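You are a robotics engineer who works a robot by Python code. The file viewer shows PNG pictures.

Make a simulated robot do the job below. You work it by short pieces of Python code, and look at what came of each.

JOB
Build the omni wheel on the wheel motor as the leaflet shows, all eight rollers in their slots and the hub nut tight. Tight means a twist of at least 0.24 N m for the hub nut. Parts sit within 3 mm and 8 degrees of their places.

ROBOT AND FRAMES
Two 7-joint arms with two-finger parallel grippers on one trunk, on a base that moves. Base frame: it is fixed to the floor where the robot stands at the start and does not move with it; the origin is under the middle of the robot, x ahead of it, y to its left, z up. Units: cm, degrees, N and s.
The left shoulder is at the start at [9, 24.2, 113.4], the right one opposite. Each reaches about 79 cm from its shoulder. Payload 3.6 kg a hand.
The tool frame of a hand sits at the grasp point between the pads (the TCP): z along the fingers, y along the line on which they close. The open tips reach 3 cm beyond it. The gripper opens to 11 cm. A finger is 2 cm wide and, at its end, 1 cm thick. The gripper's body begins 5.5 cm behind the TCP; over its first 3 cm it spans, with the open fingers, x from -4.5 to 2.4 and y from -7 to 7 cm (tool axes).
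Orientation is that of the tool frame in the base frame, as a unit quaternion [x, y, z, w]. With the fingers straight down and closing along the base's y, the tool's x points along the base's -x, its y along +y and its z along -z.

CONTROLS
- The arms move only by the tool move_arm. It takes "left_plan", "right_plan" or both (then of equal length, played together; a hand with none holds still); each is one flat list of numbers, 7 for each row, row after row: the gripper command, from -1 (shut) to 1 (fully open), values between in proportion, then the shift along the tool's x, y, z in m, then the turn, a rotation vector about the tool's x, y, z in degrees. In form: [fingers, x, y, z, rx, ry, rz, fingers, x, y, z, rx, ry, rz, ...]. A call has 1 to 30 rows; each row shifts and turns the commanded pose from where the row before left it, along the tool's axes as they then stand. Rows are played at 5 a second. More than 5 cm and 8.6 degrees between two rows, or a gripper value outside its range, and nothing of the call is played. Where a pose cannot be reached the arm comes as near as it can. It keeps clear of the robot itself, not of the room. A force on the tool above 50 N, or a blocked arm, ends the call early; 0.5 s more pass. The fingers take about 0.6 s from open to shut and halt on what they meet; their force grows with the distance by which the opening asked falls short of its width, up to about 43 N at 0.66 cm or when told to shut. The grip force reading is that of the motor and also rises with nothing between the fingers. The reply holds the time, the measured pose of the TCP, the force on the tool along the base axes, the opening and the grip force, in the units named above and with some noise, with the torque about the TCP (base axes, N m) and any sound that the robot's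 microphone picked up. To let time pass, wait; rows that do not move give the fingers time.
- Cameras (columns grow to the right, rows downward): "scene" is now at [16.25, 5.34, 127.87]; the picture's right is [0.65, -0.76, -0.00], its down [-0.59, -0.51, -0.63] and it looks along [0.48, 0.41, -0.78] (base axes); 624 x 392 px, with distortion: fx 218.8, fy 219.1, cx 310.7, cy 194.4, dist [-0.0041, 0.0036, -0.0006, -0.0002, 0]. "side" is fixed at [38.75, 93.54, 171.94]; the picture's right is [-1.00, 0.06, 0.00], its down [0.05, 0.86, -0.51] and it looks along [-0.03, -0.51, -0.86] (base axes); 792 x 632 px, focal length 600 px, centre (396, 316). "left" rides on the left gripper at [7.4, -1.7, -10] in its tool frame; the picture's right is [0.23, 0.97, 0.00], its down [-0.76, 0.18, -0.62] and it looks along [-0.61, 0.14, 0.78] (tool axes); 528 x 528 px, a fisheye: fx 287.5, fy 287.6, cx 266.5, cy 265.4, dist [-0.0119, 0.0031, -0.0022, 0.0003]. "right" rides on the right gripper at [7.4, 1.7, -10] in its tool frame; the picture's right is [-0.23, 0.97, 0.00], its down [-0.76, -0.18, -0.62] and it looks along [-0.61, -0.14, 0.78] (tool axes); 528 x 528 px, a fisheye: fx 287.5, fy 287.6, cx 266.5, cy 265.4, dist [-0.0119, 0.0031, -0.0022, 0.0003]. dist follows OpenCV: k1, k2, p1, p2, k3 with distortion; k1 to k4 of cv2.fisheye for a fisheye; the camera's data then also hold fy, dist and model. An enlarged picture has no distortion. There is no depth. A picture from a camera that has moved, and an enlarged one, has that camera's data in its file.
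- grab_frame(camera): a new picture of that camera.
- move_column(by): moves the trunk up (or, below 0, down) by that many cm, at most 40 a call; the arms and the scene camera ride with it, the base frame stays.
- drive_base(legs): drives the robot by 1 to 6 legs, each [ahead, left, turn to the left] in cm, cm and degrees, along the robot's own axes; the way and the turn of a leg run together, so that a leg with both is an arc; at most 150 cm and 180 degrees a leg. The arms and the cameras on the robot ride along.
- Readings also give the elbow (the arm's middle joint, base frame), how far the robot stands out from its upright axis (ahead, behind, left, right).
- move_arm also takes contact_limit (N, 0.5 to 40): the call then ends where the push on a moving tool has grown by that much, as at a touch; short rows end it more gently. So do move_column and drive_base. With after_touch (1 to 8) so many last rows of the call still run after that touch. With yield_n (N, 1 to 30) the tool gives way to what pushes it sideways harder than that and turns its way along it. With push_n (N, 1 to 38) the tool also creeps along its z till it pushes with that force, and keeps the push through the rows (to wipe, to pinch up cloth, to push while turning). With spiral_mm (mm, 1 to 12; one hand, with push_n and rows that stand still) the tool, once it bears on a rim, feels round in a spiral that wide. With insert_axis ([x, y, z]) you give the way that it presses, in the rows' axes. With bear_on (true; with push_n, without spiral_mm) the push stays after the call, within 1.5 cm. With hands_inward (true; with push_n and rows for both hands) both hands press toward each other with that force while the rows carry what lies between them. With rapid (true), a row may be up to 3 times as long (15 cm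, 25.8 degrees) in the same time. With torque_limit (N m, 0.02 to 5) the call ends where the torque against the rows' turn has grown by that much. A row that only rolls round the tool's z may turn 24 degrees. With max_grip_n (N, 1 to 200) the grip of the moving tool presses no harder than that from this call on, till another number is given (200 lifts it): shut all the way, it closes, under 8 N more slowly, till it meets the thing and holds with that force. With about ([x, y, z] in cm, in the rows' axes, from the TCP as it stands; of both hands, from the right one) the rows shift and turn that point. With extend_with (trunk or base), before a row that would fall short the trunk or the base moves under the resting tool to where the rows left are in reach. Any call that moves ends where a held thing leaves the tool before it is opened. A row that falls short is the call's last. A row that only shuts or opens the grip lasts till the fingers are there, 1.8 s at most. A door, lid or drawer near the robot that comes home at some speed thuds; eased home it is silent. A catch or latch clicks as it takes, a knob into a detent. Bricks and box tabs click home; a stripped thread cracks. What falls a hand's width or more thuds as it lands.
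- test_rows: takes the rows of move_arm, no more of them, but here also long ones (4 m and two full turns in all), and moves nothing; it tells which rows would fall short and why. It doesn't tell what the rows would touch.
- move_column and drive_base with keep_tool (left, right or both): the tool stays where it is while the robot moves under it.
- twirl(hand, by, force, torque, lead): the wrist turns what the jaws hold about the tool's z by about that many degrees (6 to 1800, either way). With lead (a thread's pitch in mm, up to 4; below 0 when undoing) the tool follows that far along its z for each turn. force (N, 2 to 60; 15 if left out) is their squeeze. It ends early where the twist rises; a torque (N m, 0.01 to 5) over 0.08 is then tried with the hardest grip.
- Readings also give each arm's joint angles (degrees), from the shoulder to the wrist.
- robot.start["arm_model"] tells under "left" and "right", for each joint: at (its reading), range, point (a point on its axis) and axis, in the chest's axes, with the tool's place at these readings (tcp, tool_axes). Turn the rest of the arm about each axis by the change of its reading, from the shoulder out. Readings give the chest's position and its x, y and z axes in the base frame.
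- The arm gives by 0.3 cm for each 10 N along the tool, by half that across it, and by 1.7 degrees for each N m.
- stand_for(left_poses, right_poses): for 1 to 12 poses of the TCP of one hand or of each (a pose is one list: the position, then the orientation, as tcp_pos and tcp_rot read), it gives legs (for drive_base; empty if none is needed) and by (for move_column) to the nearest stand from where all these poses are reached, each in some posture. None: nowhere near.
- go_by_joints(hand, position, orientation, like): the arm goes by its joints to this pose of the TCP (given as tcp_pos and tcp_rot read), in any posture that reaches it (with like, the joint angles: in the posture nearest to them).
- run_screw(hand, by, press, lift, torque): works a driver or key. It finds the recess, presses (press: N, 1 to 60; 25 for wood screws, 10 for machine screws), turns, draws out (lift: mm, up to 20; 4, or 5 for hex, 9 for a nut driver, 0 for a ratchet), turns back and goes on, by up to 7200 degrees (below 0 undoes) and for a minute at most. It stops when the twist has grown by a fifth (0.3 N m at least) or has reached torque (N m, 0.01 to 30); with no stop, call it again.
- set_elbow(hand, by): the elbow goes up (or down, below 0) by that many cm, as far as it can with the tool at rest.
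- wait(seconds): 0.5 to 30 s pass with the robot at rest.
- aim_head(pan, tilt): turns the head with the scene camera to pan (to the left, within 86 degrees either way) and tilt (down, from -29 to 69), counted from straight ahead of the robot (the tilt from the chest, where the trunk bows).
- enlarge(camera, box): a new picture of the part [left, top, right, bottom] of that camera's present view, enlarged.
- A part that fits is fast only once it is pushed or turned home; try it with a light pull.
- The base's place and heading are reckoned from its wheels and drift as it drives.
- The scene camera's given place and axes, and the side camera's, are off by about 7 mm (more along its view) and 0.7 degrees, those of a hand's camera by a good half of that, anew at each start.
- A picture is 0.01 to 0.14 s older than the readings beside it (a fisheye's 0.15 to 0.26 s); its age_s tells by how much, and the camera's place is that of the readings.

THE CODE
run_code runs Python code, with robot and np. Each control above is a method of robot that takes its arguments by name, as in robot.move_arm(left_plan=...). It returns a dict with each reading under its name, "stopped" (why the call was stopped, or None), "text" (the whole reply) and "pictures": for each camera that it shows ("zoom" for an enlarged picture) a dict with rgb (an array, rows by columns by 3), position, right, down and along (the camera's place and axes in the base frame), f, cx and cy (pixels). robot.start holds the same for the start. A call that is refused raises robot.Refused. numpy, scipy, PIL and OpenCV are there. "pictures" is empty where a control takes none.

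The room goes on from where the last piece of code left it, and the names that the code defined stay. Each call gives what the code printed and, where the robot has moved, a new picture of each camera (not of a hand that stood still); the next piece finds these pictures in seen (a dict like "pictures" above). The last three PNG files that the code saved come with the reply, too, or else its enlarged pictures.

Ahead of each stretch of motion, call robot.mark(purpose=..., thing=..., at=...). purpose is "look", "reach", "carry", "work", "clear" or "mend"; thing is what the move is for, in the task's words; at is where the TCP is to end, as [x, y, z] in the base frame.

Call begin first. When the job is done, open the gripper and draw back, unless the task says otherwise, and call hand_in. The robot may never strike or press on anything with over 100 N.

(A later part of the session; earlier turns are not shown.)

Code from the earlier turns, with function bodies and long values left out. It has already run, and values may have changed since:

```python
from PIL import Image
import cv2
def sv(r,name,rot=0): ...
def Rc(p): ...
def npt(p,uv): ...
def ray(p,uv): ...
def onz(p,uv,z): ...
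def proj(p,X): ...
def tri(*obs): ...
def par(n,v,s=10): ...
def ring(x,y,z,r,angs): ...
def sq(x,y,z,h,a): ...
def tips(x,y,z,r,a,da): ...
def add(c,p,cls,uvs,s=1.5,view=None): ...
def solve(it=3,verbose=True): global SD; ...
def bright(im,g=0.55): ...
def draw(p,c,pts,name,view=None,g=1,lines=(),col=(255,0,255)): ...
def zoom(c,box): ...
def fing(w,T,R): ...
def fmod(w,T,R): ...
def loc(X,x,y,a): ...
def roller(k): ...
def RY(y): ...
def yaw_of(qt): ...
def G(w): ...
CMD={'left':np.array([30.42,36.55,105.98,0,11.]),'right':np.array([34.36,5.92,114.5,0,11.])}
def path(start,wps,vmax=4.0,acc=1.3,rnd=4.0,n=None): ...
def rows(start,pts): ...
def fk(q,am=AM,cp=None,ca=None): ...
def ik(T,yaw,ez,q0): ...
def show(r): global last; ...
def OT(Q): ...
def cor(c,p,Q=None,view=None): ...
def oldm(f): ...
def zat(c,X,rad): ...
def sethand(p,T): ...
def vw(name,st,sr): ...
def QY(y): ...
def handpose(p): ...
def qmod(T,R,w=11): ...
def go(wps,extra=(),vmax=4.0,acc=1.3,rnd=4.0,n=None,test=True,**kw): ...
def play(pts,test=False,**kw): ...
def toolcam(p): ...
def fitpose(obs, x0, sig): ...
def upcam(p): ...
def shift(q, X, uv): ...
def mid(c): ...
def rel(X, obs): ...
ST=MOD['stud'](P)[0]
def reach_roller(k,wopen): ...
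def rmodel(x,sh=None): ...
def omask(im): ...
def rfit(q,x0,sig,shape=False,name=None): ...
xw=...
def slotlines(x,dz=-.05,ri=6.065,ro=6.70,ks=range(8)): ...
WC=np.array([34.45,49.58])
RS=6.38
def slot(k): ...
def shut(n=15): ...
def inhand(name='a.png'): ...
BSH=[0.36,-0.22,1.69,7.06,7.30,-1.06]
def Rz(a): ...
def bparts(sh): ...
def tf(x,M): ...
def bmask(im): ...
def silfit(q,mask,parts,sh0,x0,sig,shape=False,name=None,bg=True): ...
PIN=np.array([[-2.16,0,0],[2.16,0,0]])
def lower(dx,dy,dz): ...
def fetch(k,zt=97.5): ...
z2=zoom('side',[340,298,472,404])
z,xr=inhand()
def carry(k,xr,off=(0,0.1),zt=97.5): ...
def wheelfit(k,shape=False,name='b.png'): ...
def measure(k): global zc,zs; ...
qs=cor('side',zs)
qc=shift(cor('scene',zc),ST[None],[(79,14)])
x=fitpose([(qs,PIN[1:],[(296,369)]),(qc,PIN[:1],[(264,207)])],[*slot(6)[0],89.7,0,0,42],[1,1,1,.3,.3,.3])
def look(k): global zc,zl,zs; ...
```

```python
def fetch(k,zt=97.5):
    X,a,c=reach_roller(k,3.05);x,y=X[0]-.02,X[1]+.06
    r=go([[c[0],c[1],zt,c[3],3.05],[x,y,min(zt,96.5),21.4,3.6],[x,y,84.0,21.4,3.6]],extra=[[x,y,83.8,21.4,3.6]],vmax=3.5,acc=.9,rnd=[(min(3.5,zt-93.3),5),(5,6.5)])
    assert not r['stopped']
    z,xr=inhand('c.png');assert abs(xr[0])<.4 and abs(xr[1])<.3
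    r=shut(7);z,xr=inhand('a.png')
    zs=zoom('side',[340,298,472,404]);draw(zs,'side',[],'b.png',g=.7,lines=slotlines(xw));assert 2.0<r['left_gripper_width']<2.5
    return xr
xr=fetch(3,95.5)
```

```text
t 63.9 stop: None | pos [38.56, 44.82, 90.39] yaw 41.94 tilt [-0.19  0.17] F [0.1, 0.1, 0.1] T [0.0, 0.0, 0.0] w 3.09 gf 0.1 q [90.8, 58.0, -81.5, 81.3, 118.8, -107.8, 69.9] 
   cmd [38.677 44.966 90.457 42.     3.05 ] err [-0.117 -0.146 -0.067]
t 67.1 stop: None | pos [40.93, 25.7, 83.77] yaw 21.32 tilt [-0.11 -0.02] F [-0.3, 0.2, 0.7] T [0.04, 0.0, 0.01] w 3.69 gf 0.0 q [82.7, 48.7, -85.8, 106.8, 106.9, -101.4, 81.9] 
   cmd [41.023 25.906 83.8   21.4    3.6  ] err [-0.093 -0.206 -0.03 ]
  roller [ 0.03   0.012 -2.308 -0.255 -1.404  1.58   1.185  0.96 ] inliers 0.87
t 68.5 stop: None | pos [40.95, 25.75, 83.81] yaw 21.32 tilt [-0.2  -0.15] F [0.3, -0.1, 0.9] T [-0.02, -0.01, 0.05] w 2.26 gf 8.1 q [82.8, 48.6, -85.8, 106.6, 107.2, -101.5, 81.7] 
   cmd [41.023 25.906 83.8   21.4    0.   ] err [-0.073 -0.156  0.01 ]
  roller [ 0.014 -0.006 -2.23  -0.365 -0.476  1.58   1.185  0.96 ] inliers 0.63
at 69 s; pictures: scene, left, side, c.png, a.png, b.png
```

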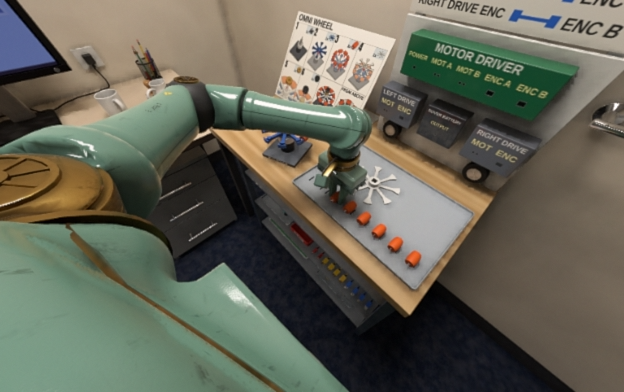

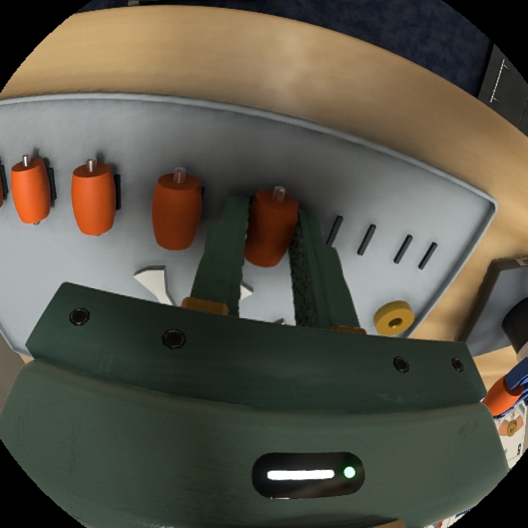

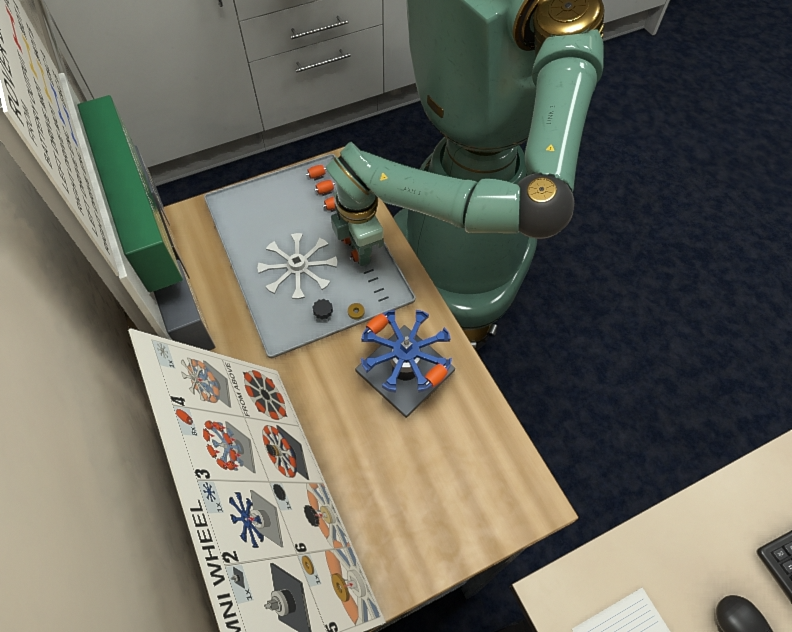

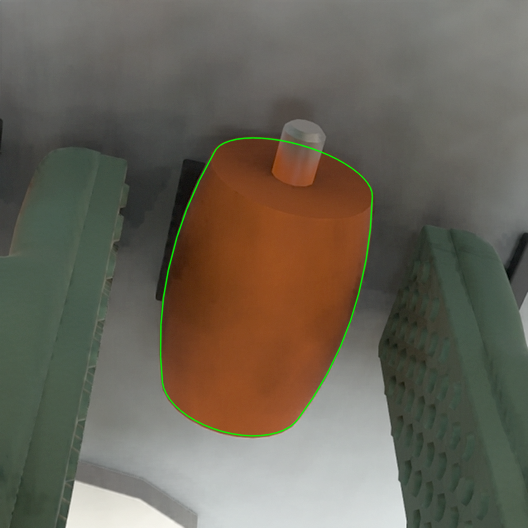

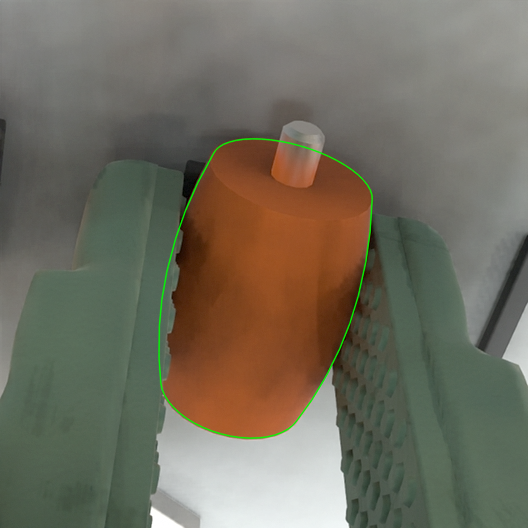

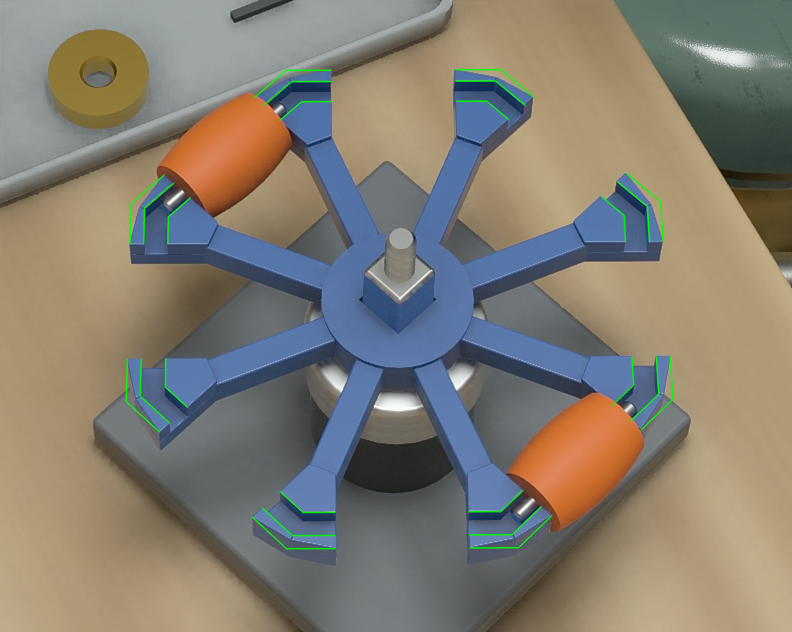

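```python
def carry(k,xr,off=(-0.02,0.11),zt=97.5):
    c=CMD['left'].copy();s,ps=slot(k);s=s-(Rz(ps)@[xr[0],xr[1],0])[:2]+off
    robot.mark(purpose='carry',thing='roller',at=[round(s[0],1),round(s[1],1),round(88.22-xr[2],1)])
    e=np.array([s[0],s[1],89.7-xr[2],ps+.2,0])
    return go([[c[0],c[1],zt,c[3],0],[s[0],s[1],zt,e[3],0],e+[0,0,.2,0,0]],extra=[e,e],vmax=3.5,acc=1.0,rnd=[(6,4),(4,min(3.5,zt-e[2]-1.2))])
r=carry(0,xr,zt=97.5);d=measure(0)
```

```text
t 72.5 stop: None | pos [39.19, 54.0, 92.01] yaw -47.65 tilt [ 0.21 -0.09] F [0.4, 1.2, 0.5] T [0.01, -0.01, 0.01] w 2.26 gf 8.2 q [85.3, 47.5, -60.2, 51.4, 111.0, -119.4, -36.6] 
   cmd [ 39.166  53.973  91.93  -47.8     0.   ] err [0.024 0.027 0.08 ]
  plate [-0.142 -6.306 -3.503 -0.136  0.118 -0.12 ] inliers 0.55
  slot in hand [-0.129  0.073 -3.868] expected z -3.7297513894862306
  roller [ 0.02  -0.01  -2.227 -0.524 -1.278  1.58   1.185  0.96 ] inliers 0.55
  offset [-0.149  0.083 -1.641] yaw 0.4037515986329478
at 72 s; pictures: scene, left, side, a.png, b.png, c.png
```

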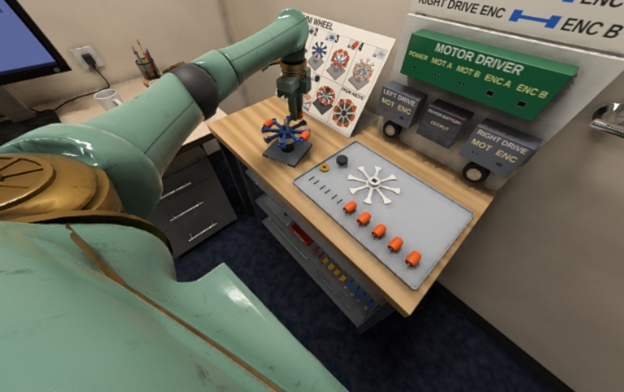

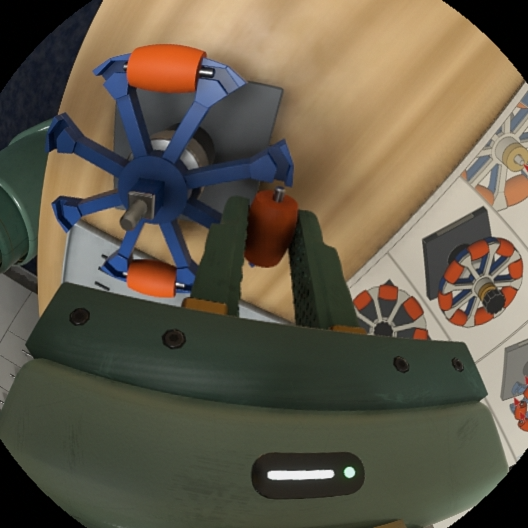

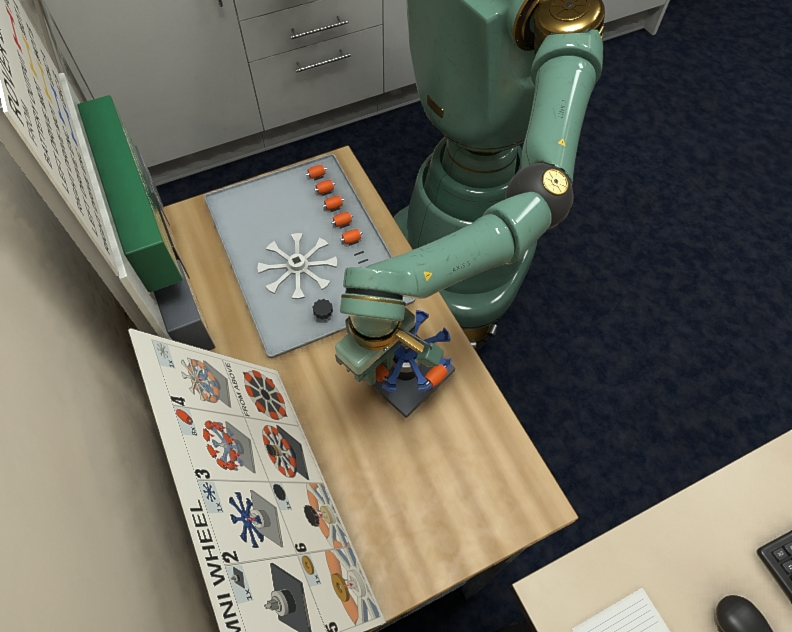

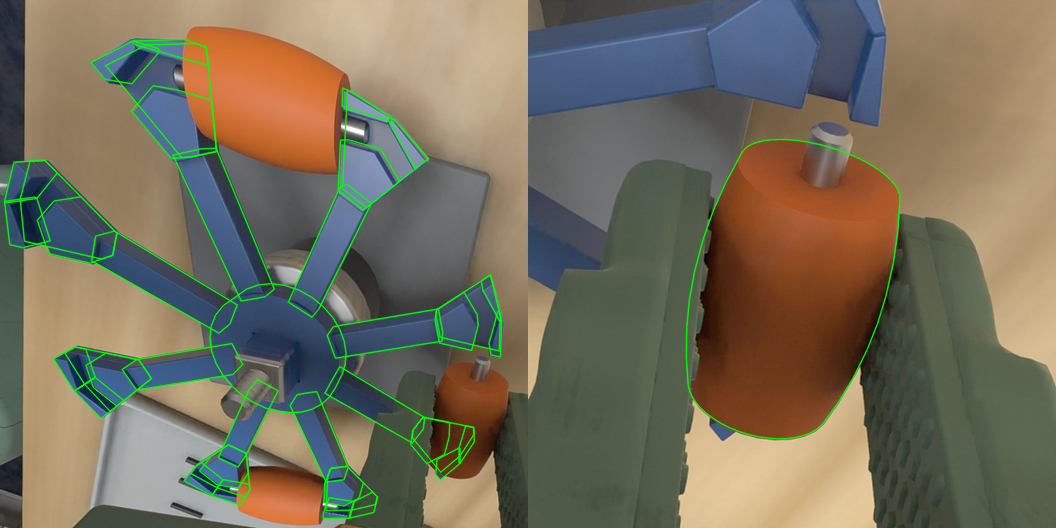

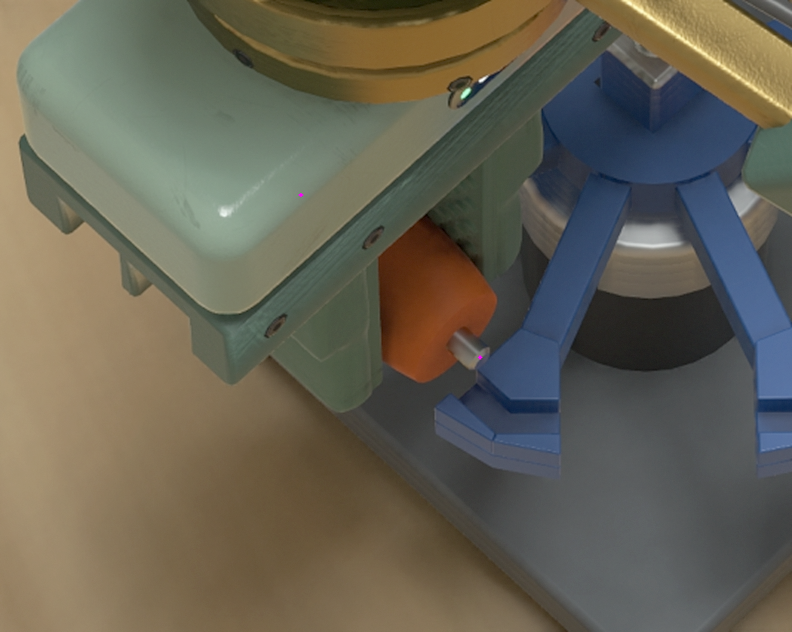

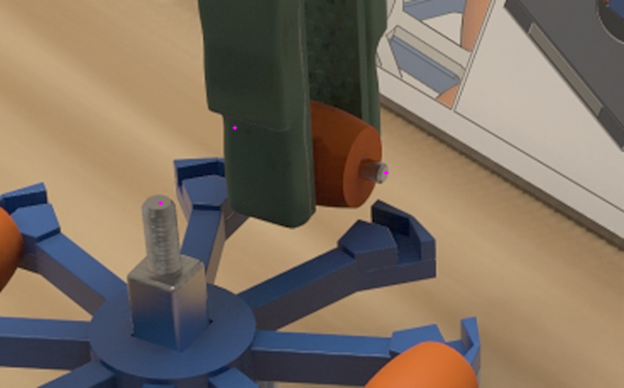

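```python
r=lower(-0.16,0.07,1.52);look(0)
```

```text
t 74.0 stop: None | pos [39.15, 54.01, 90.41] yaw -47.65 tilt [0.26 0.01] F [-0.4, -0.1, -0.2] T [-0.03, 0.02, 0.01] w 2.26 gf 8.1 q [83.6, 47.3, -59.9, 50.8, 109.3, -116.8, -38.5] 
   cmd [ 39.11   54.139  90.41  -47.8     0.   ] err [ 0.04  -0.129  0.   ]
at 74 s; pictures: scene, left, side, a.png
```

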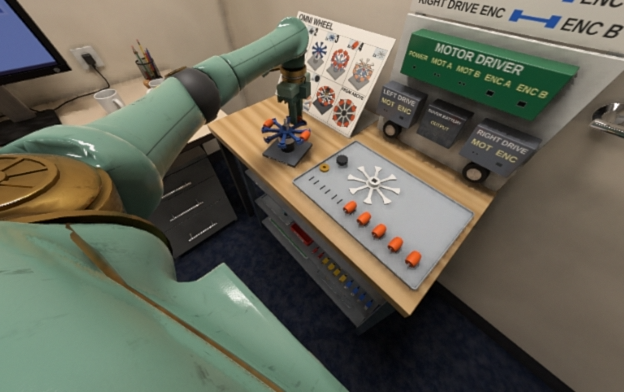

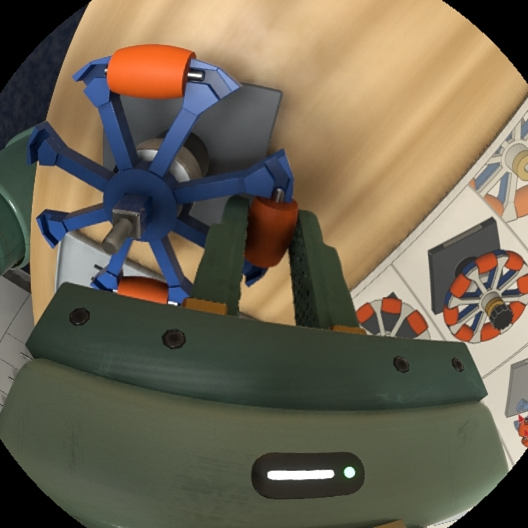

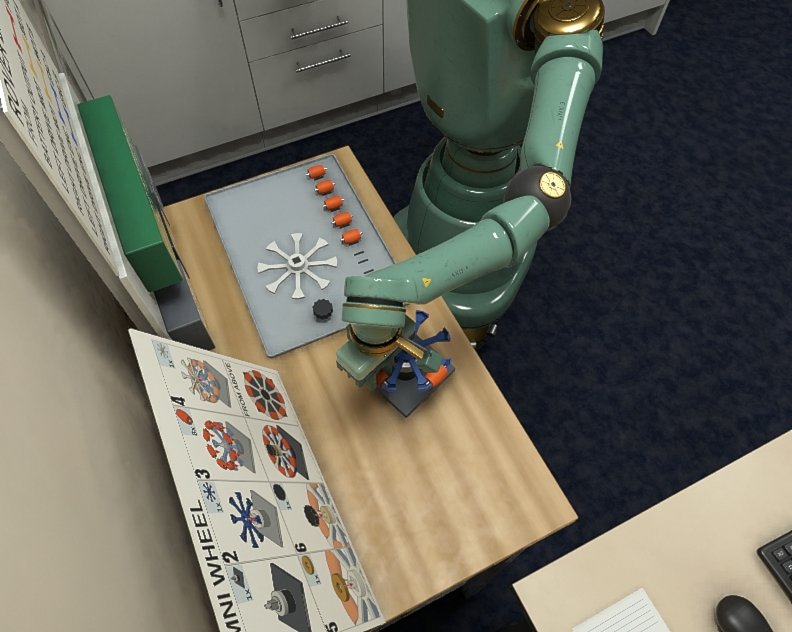

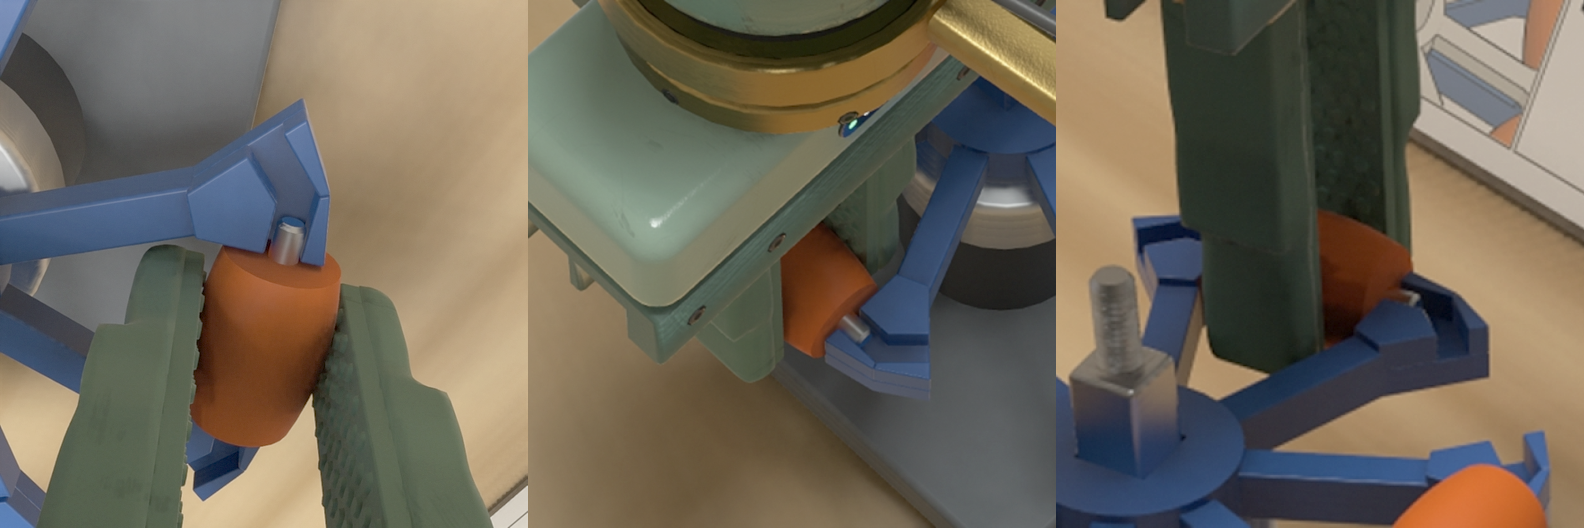

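```python
xr=fetch(4,97)
r=carry(4,xr,(-0.06,0.17),zt=95.5);d=measure(4)
```

```text
t 74.5 stop: None | pos [39.19, 54.04, 90.45] yaw -47.65 tilt [0.26 0.01] F [0.1, 0.4, -0.6] T [0.01, 0.0, -0.02] w 3.06 gf 0.0 q [83.7, 47.1, -59.9, 50.4, 109.2, -116.9, -38.6] 
   cmd [ 39.11   54.139  90.41  -47.8     3.05 ] err [ 0.08  -0.099  0.04 ]
t 78.7 stop: None | pos [42.56, 21.56, 83.87] yaw 21.56 tilt [-0.16  0.2 ] F [-0.3, -0.4, -0.2] T [0.0, 0.01, -0.01] w 3.66 gf 0.0 q [83.7, 42.5, -87.3, 107.2, 107.2, -103.1, 89.4] 
   cmd [42.686 21.632 83.8   21.4    3.6  ] err [-0.126 -0.072  0.07 ]
  roller [ 0.013 -0.018 -2.383 -0.306 -1.22   1.58   1.185  0.96 ] inliers 0.85
t 80.1 stop: None | pos [42.6, 21.56, 83.92] yaw 21.56 tilt [0. 0.] F [0.2, -0.2, 0.8] T [0.0, 0.01, -0.01] w 2.27 gf 8.4 q [83.7, 42.6, -87.1, 107.3, 107.1, -102.9, 89.2] 
   cmd [42.686 21.632 83.8   21.4    0.   ] err [-0.086 -0.072  0.12 ]
  roller [ 0.009 -0.007 -2.258 -0.519 -0.749  1.58   1.185  0.96 ] inliers 0.64
t 83.8 stop: None | pos [29.53, 45.63, 92.03] yaw -47.90 tilt [ 0.21 -0.09] F [-0.4, -0.7, 0.0] T [0.04, -0.02, 0.0] w 2.27 gf 8.6 q [77.7, 73.8, -65.1, 96.8, 121.1, -113.3, -18.7] 
   cmd [ 29.648  45.493  91.958 -47.8     0.   ] err [-0.118  0.137  0.072]
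  plate [ 0.141  6.391 -3.645 -0.145  0.137  0.084] inliers 0.56
  slot in hand [ 0.15   0.01  -3.979] expected z -3.7578365688464914
  roller [ 0.001 -0.011 -2.241 -0.507 -1.063  1.58   1.185  0.96 ] inliers 0.57
  offset [ 0.149  0.021 -1.738] yaw 0.5910554303017512
at 84 s; pictures: scene, left, side, a.png, b.png, c.png
```

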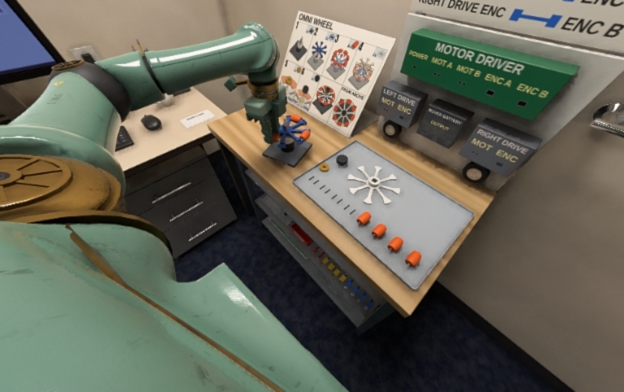

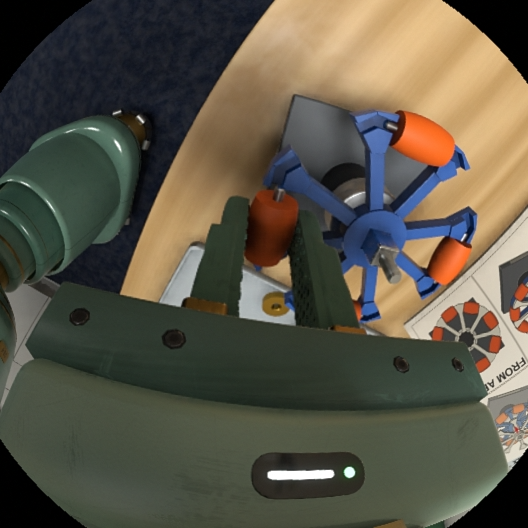

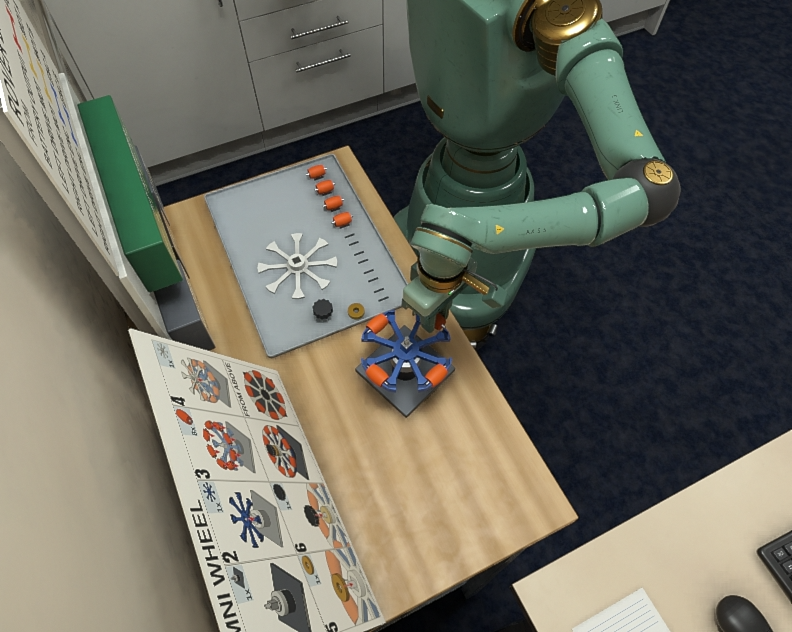

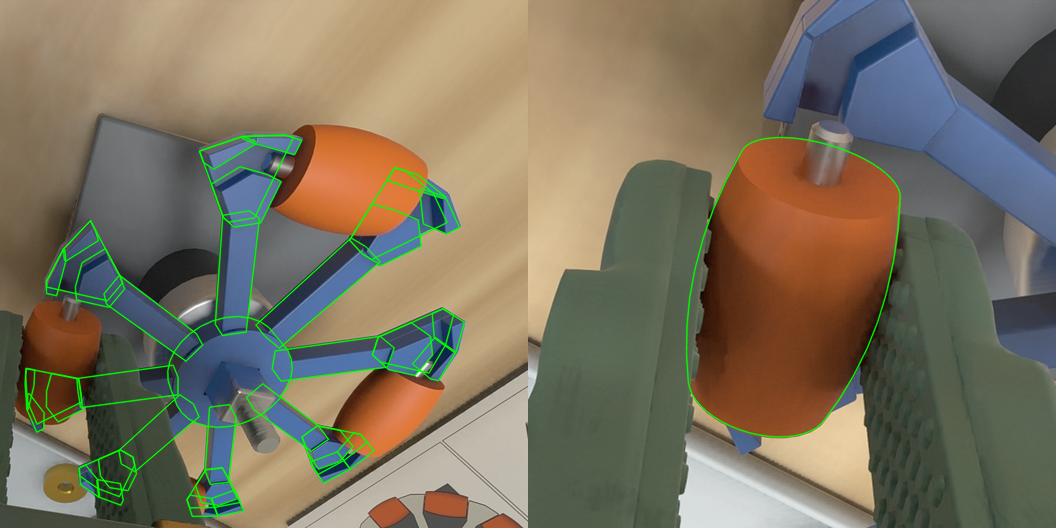

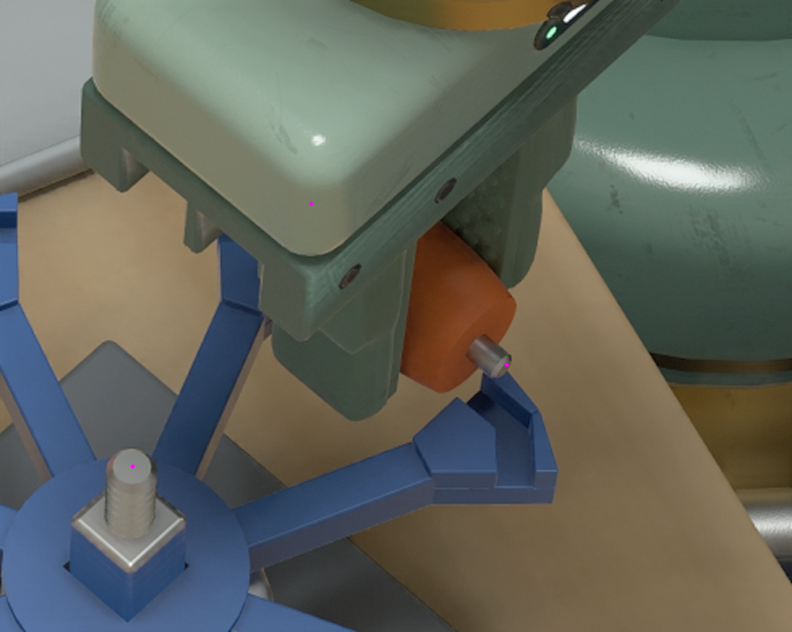

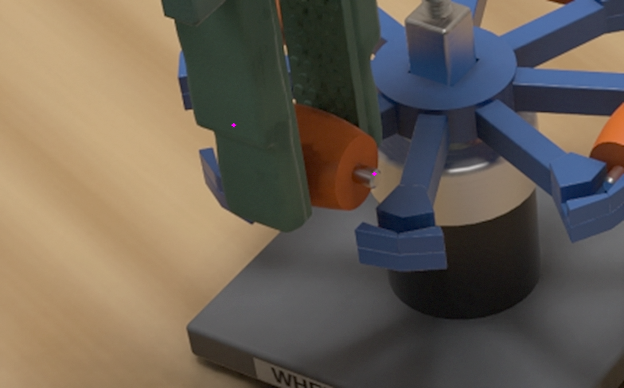

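```python
r=lower(0.11,0.0,1.54);look(4)
```

```text
t 85.1 stop: None | pos [29.77, 45.4, 90.39] yaw -47.90 tilt [ 0.21 -0.09] F [-0.3, -0.3, 0.6] T [-0.01, 0.03, -0.01] w 2.27 gf 7.5 q [75.7, 73.3, -65.3, 96.4, 118.7, -110.4, -20.0] 
   cmd [ 29.722  45.411  90.418 -47.8     0.   ] err [ 0.048 -0.011 -0.028]
at 85 s; pictures: scene, left, side, a.png
```

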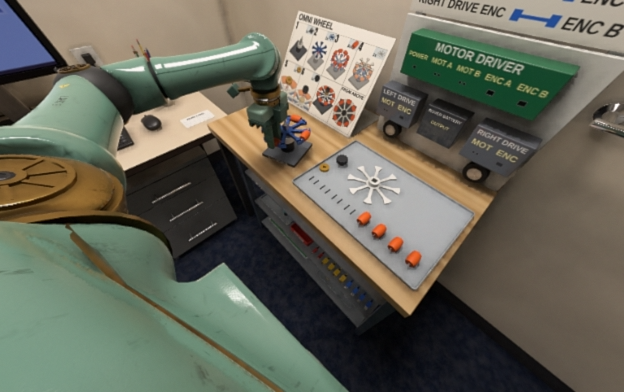

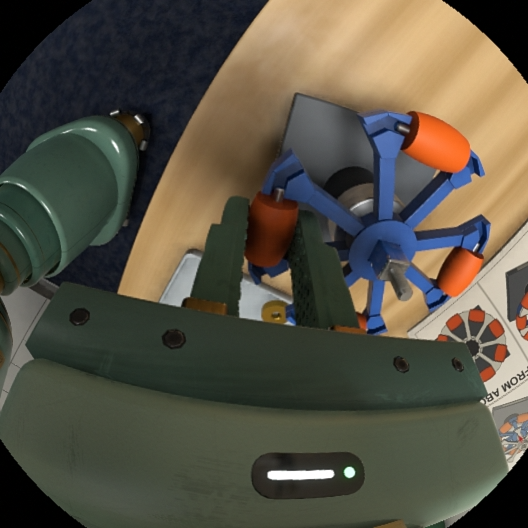

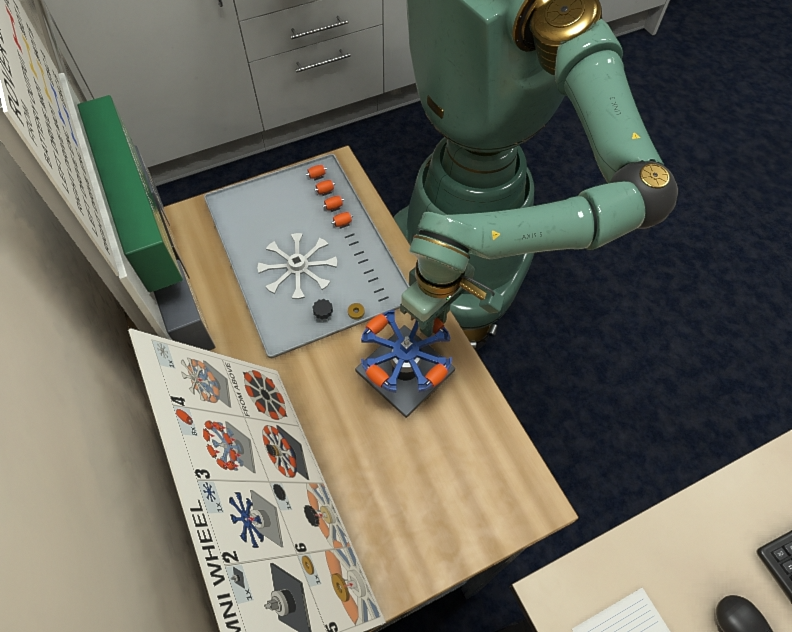

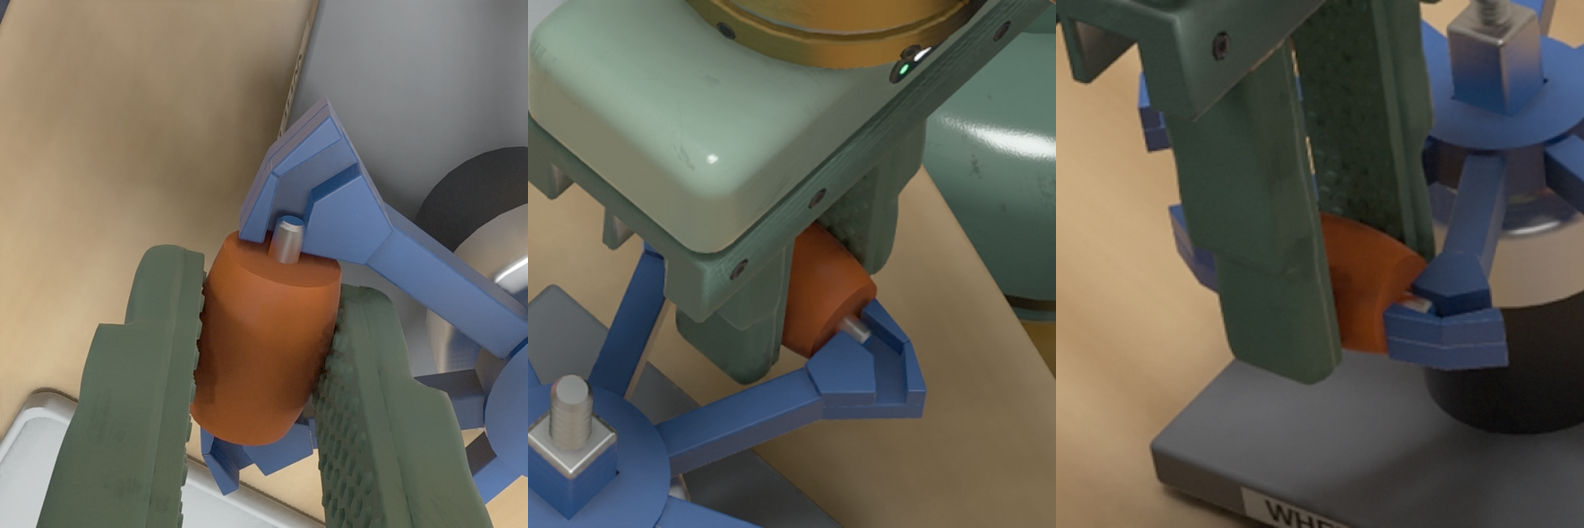

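```python
xr=fetch(5,95.5)
r=carry(1,xr,(-0.04,0.17),zt=97.8);d=measure(1)
```

```text
t 85.8 stop: None | pos [29.72, 45.39, 90.4] yaw -47.90 tilt [ 0.21 -0.09] F [-0.2, 0.3, -0.1] T [-0.01, 0.0, 0.04] w 3.06 gf 0.1 q [75.7, 73.4, -65.3, 96.5, 118.7, -110.4, -19.9] 
   cmd [ 29.722  45.411  90.418 -47.8     3.05 ] err [-0.002 -0.021 -0.018]
t 89.9 stop: None | pos [44.36, 17.37, 83.81] yaw 21.32 tilt [-0.11 -0.02] F [0.1, 0.5, -0.3] T [0.01, 0.01, -0.02] w 3.63 gf 0.0 q [84.4, 35.6, -88.5, 106.4, 107.1, -103.8, 95.7] 
   cmd [44.379 17.369 83.8   21.4    3.6  ] err [-0.019  0.001  0.01 ]
  roller [ 0.052 -0.006 -2.379 -0.224 -1.245  1.58   1.185  0.96 ] inliers 0.84
t 91.2 stop: None | pos [44.51, 17.25, 83.85] yaw 21.32 tilt [-0.11 -0.02] F [0.7, 0.2, 1.1] T [0.01, 0.02, 0.0] w 2.29 gf 9.1 q [84.5, 35.5, -88.5, 106.1, 107.3, -103.9, 95.5] 
   cmd [44.379 17.369 83.8   21.4    0.   ] err [ 0.131 -0.119  0.05 ]
  roller [-0.05  -0.    -2.298 -0.267 -0.671  1.58   1.185  0.96 ] inliers 0.65
t 95.8 stop: None | pos [34.76, 56.12, 92.05] yaw -2.52 tilt [-0.23  0.01] F [0.1, 0.1, -0.7] T [0.01, 0.05, 0.0] w 2.29 gf 8.4 q [87.3, 54.6, -67.3, 54.1, 115.4, -115.9, 4.1] 
   cmd [34.794 56.119 91.998 -2.8    0.   ] err [-0.034  0.001  0.052]
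  plate [-0.1   -6.39  -3.474 -0.031 -0.252  0.299] inliers 0.6
  slot in hand [-0.132 -0.011 -3.827] expected z -3.7981547243943563
  roller [-0.064 -0.012 -2.263 -0.304 -1.13   1.58   1.185  0.96 ] inliers 0.57
  offset [-0.068  0.002 -1.564] yaw 0.6020969477469122
at 96 s; pictures: scene, left, side, a.png, b.png, c.png
```

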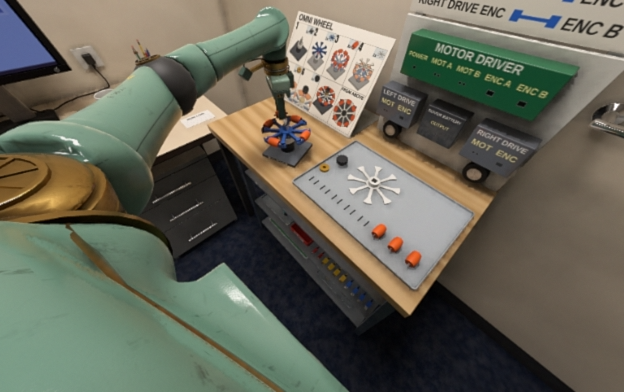

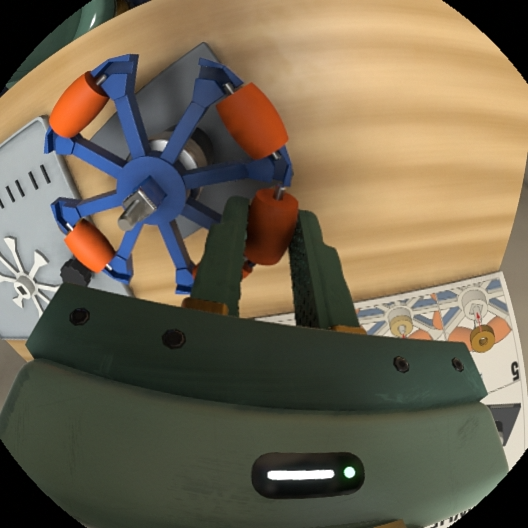

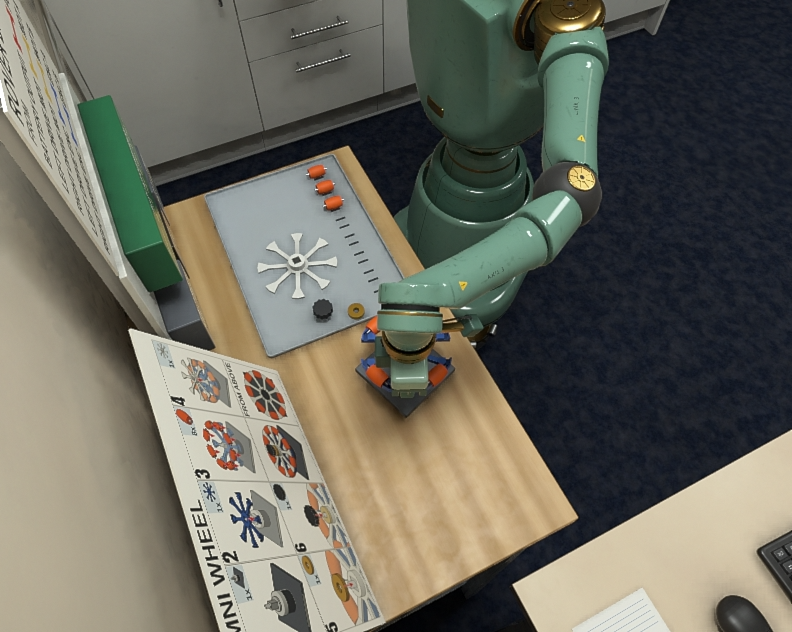

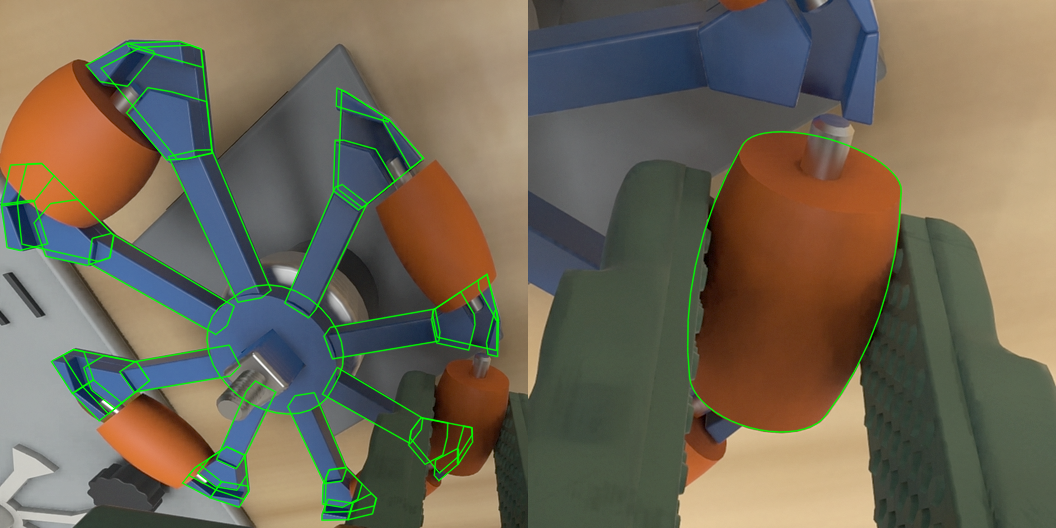

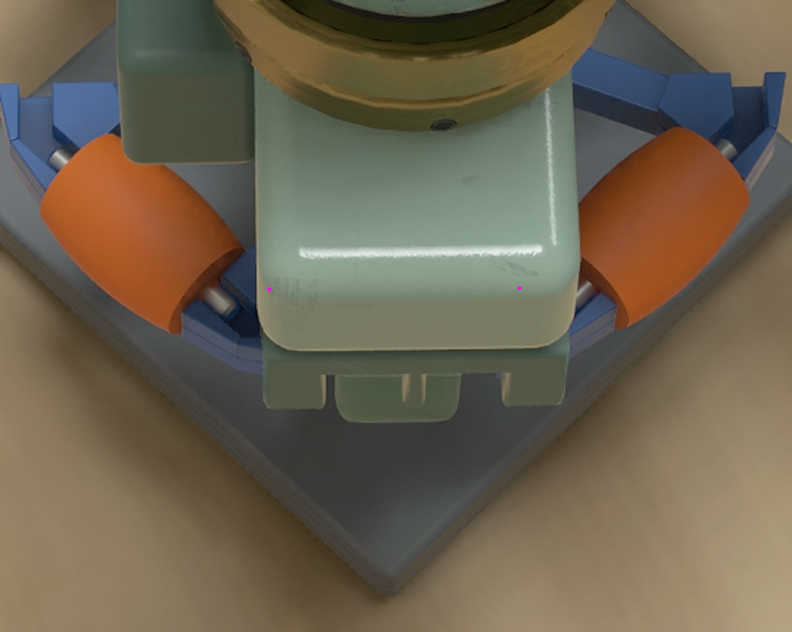

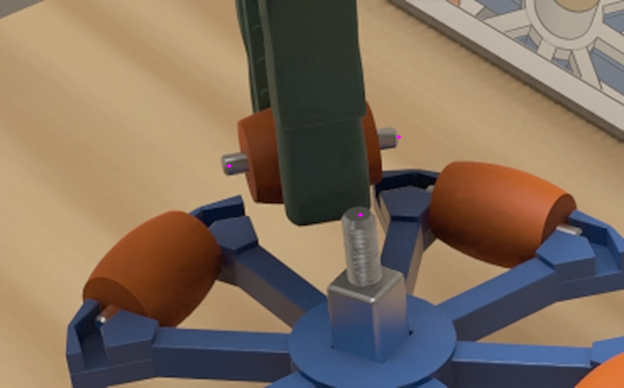

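```python
r=lower(-0.06,0.0,1.52);look(1)
```

```text
t 97.1 stop: None | pos [34.79, 56.14, 90.4] yaw -2.52 tilt [-0.23  0.01] F [0.2, 0.4, 0.2] T [0.0, 0.02, 0.0] w 2.29 gf 8.2 q [85.4, 54.3, -67.1, 53.6, 113.8, -113.3, 2.5] 
   cmd [34.734 56.122 90.478 -2.8    0.   ] err [ 0.056  0.018 -0.078]
at 97 s; pictures: scene, left, side, a.png
```

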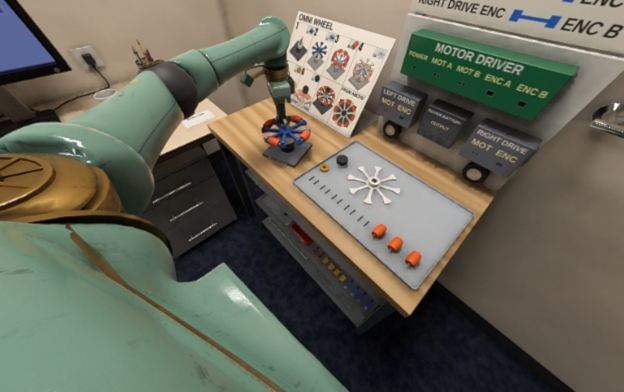

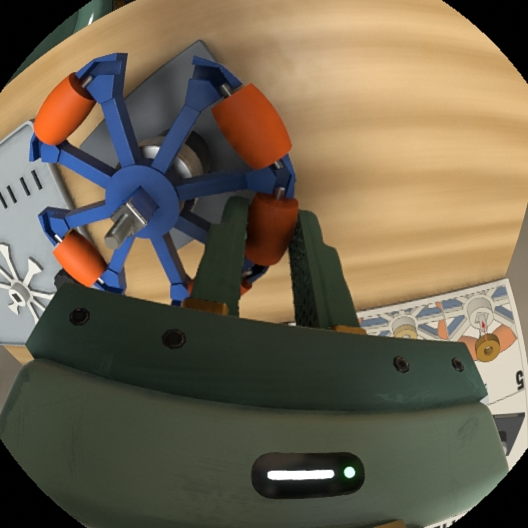

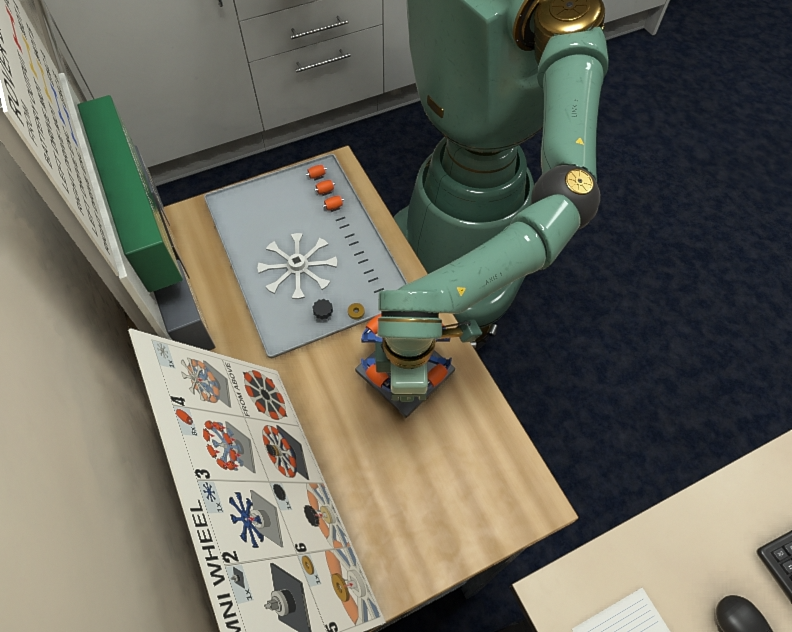

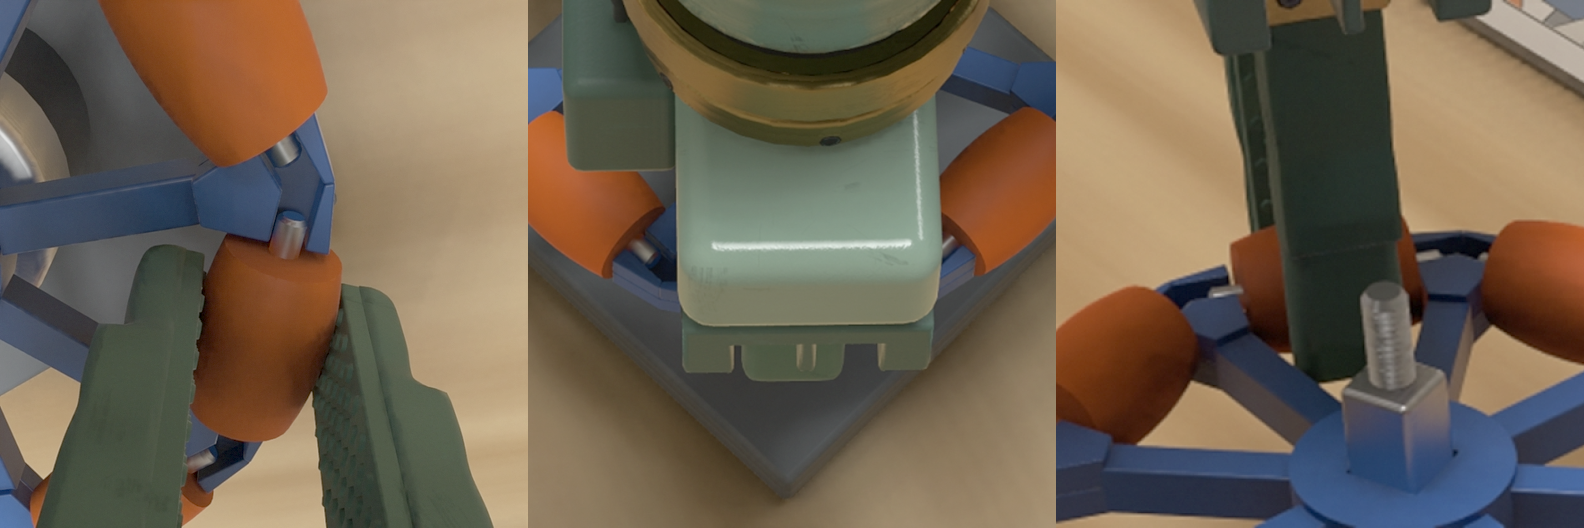

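```python
xr=fetch(6,97.8)
r=carry(5,xr,(-0.03,0.12),zt=95.5);d=measure(5)
```

```text
t 97.8 stop: None | pos [34.77, 56.14, 90.4] yaw -2.63 tilt [ 0.23 -0.12] F [0.2, -0.3, -0.9] T [-0.01, 0.02, 0.0] w 3.09 gf 0.0 q [85.2, 54.6, -66.8, 53.9, 114.0, -112.9, 2.2] 
   cmd [34.734 56.122 90.478 -2.8    3.05 ] err [ 0.036  0.018 -0.078]
t 102.8 stop: None | pos [46.14, 13.07, 83.74] yaw 21.32 tilt [-0.04  0.23] F [0.1, 1.0, 0.7] T [-0.03, 0.0, 0.0] w 3.68 gf 0.0 q [85.1, 28.2, -89.7, 104.1, 107.3, -104.7, 101.2] 
   cmd [46.05  13.113 83.8   21.4    3.6  ] err [ 0.09  -0.043 -0.06 ]
  roller [-0.052  0.003 -2.362 -0.145 -1.154  1.58   1.185  0.96 ] inliers 0.86
t 104.2 stop: None | pos [46.09, 13.07, 83.7] yaw 21.32 tilt [-0.15  0.2 ] F [0.3, -0.4, 0.6] T [0.01, 0.01, 0.0] w 2.29 gf 8.9 q [85.2, 28.1, -89.7, 103.8, 107.5, -104.7, 101.1] 
   cmd [46.05  13.113 83.8   21.4    0.   ] err [ 0.04  -0.043 -0.1  ]
  roller [-0.082  0.001 -2.303 -0.221 -0.638  1.58   1.185  0.96 ] inliers 0.62
t 107.9 stop: None | pos [34.08, 43.24, 91.9] yaw -2.75 tilt [-0.12 -0.23] F [0.5, -0.3, 0.4] T [-0.04, 0.0, -0.06] w 2.29 gf 8.7 q [85.5, 66.6, -73.5, 94.0, 121.3, -113.0, 31.4] 
   cmd [34.168 43.324 92.003 -2.8    0.   ] err [-0.088 -0.084 -0.103]
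  plate [-0.007  6.467 -3.584  0.012  0.043  0.367] inliers 0.43
  slot in hand [ 0.033  0.087 -3.935] expected z -3.8026756373458337
  roller [-0.1   -0.012 -2.267 -0.129 -0.989  1.58   1.185  0.96 ] inliers 0.38
  offset [ 0.133  0.099 -1.668] yaw 0.4958270496532297
at 108 s; pictures: scene, left, side, a.png, b.png, c.png
```

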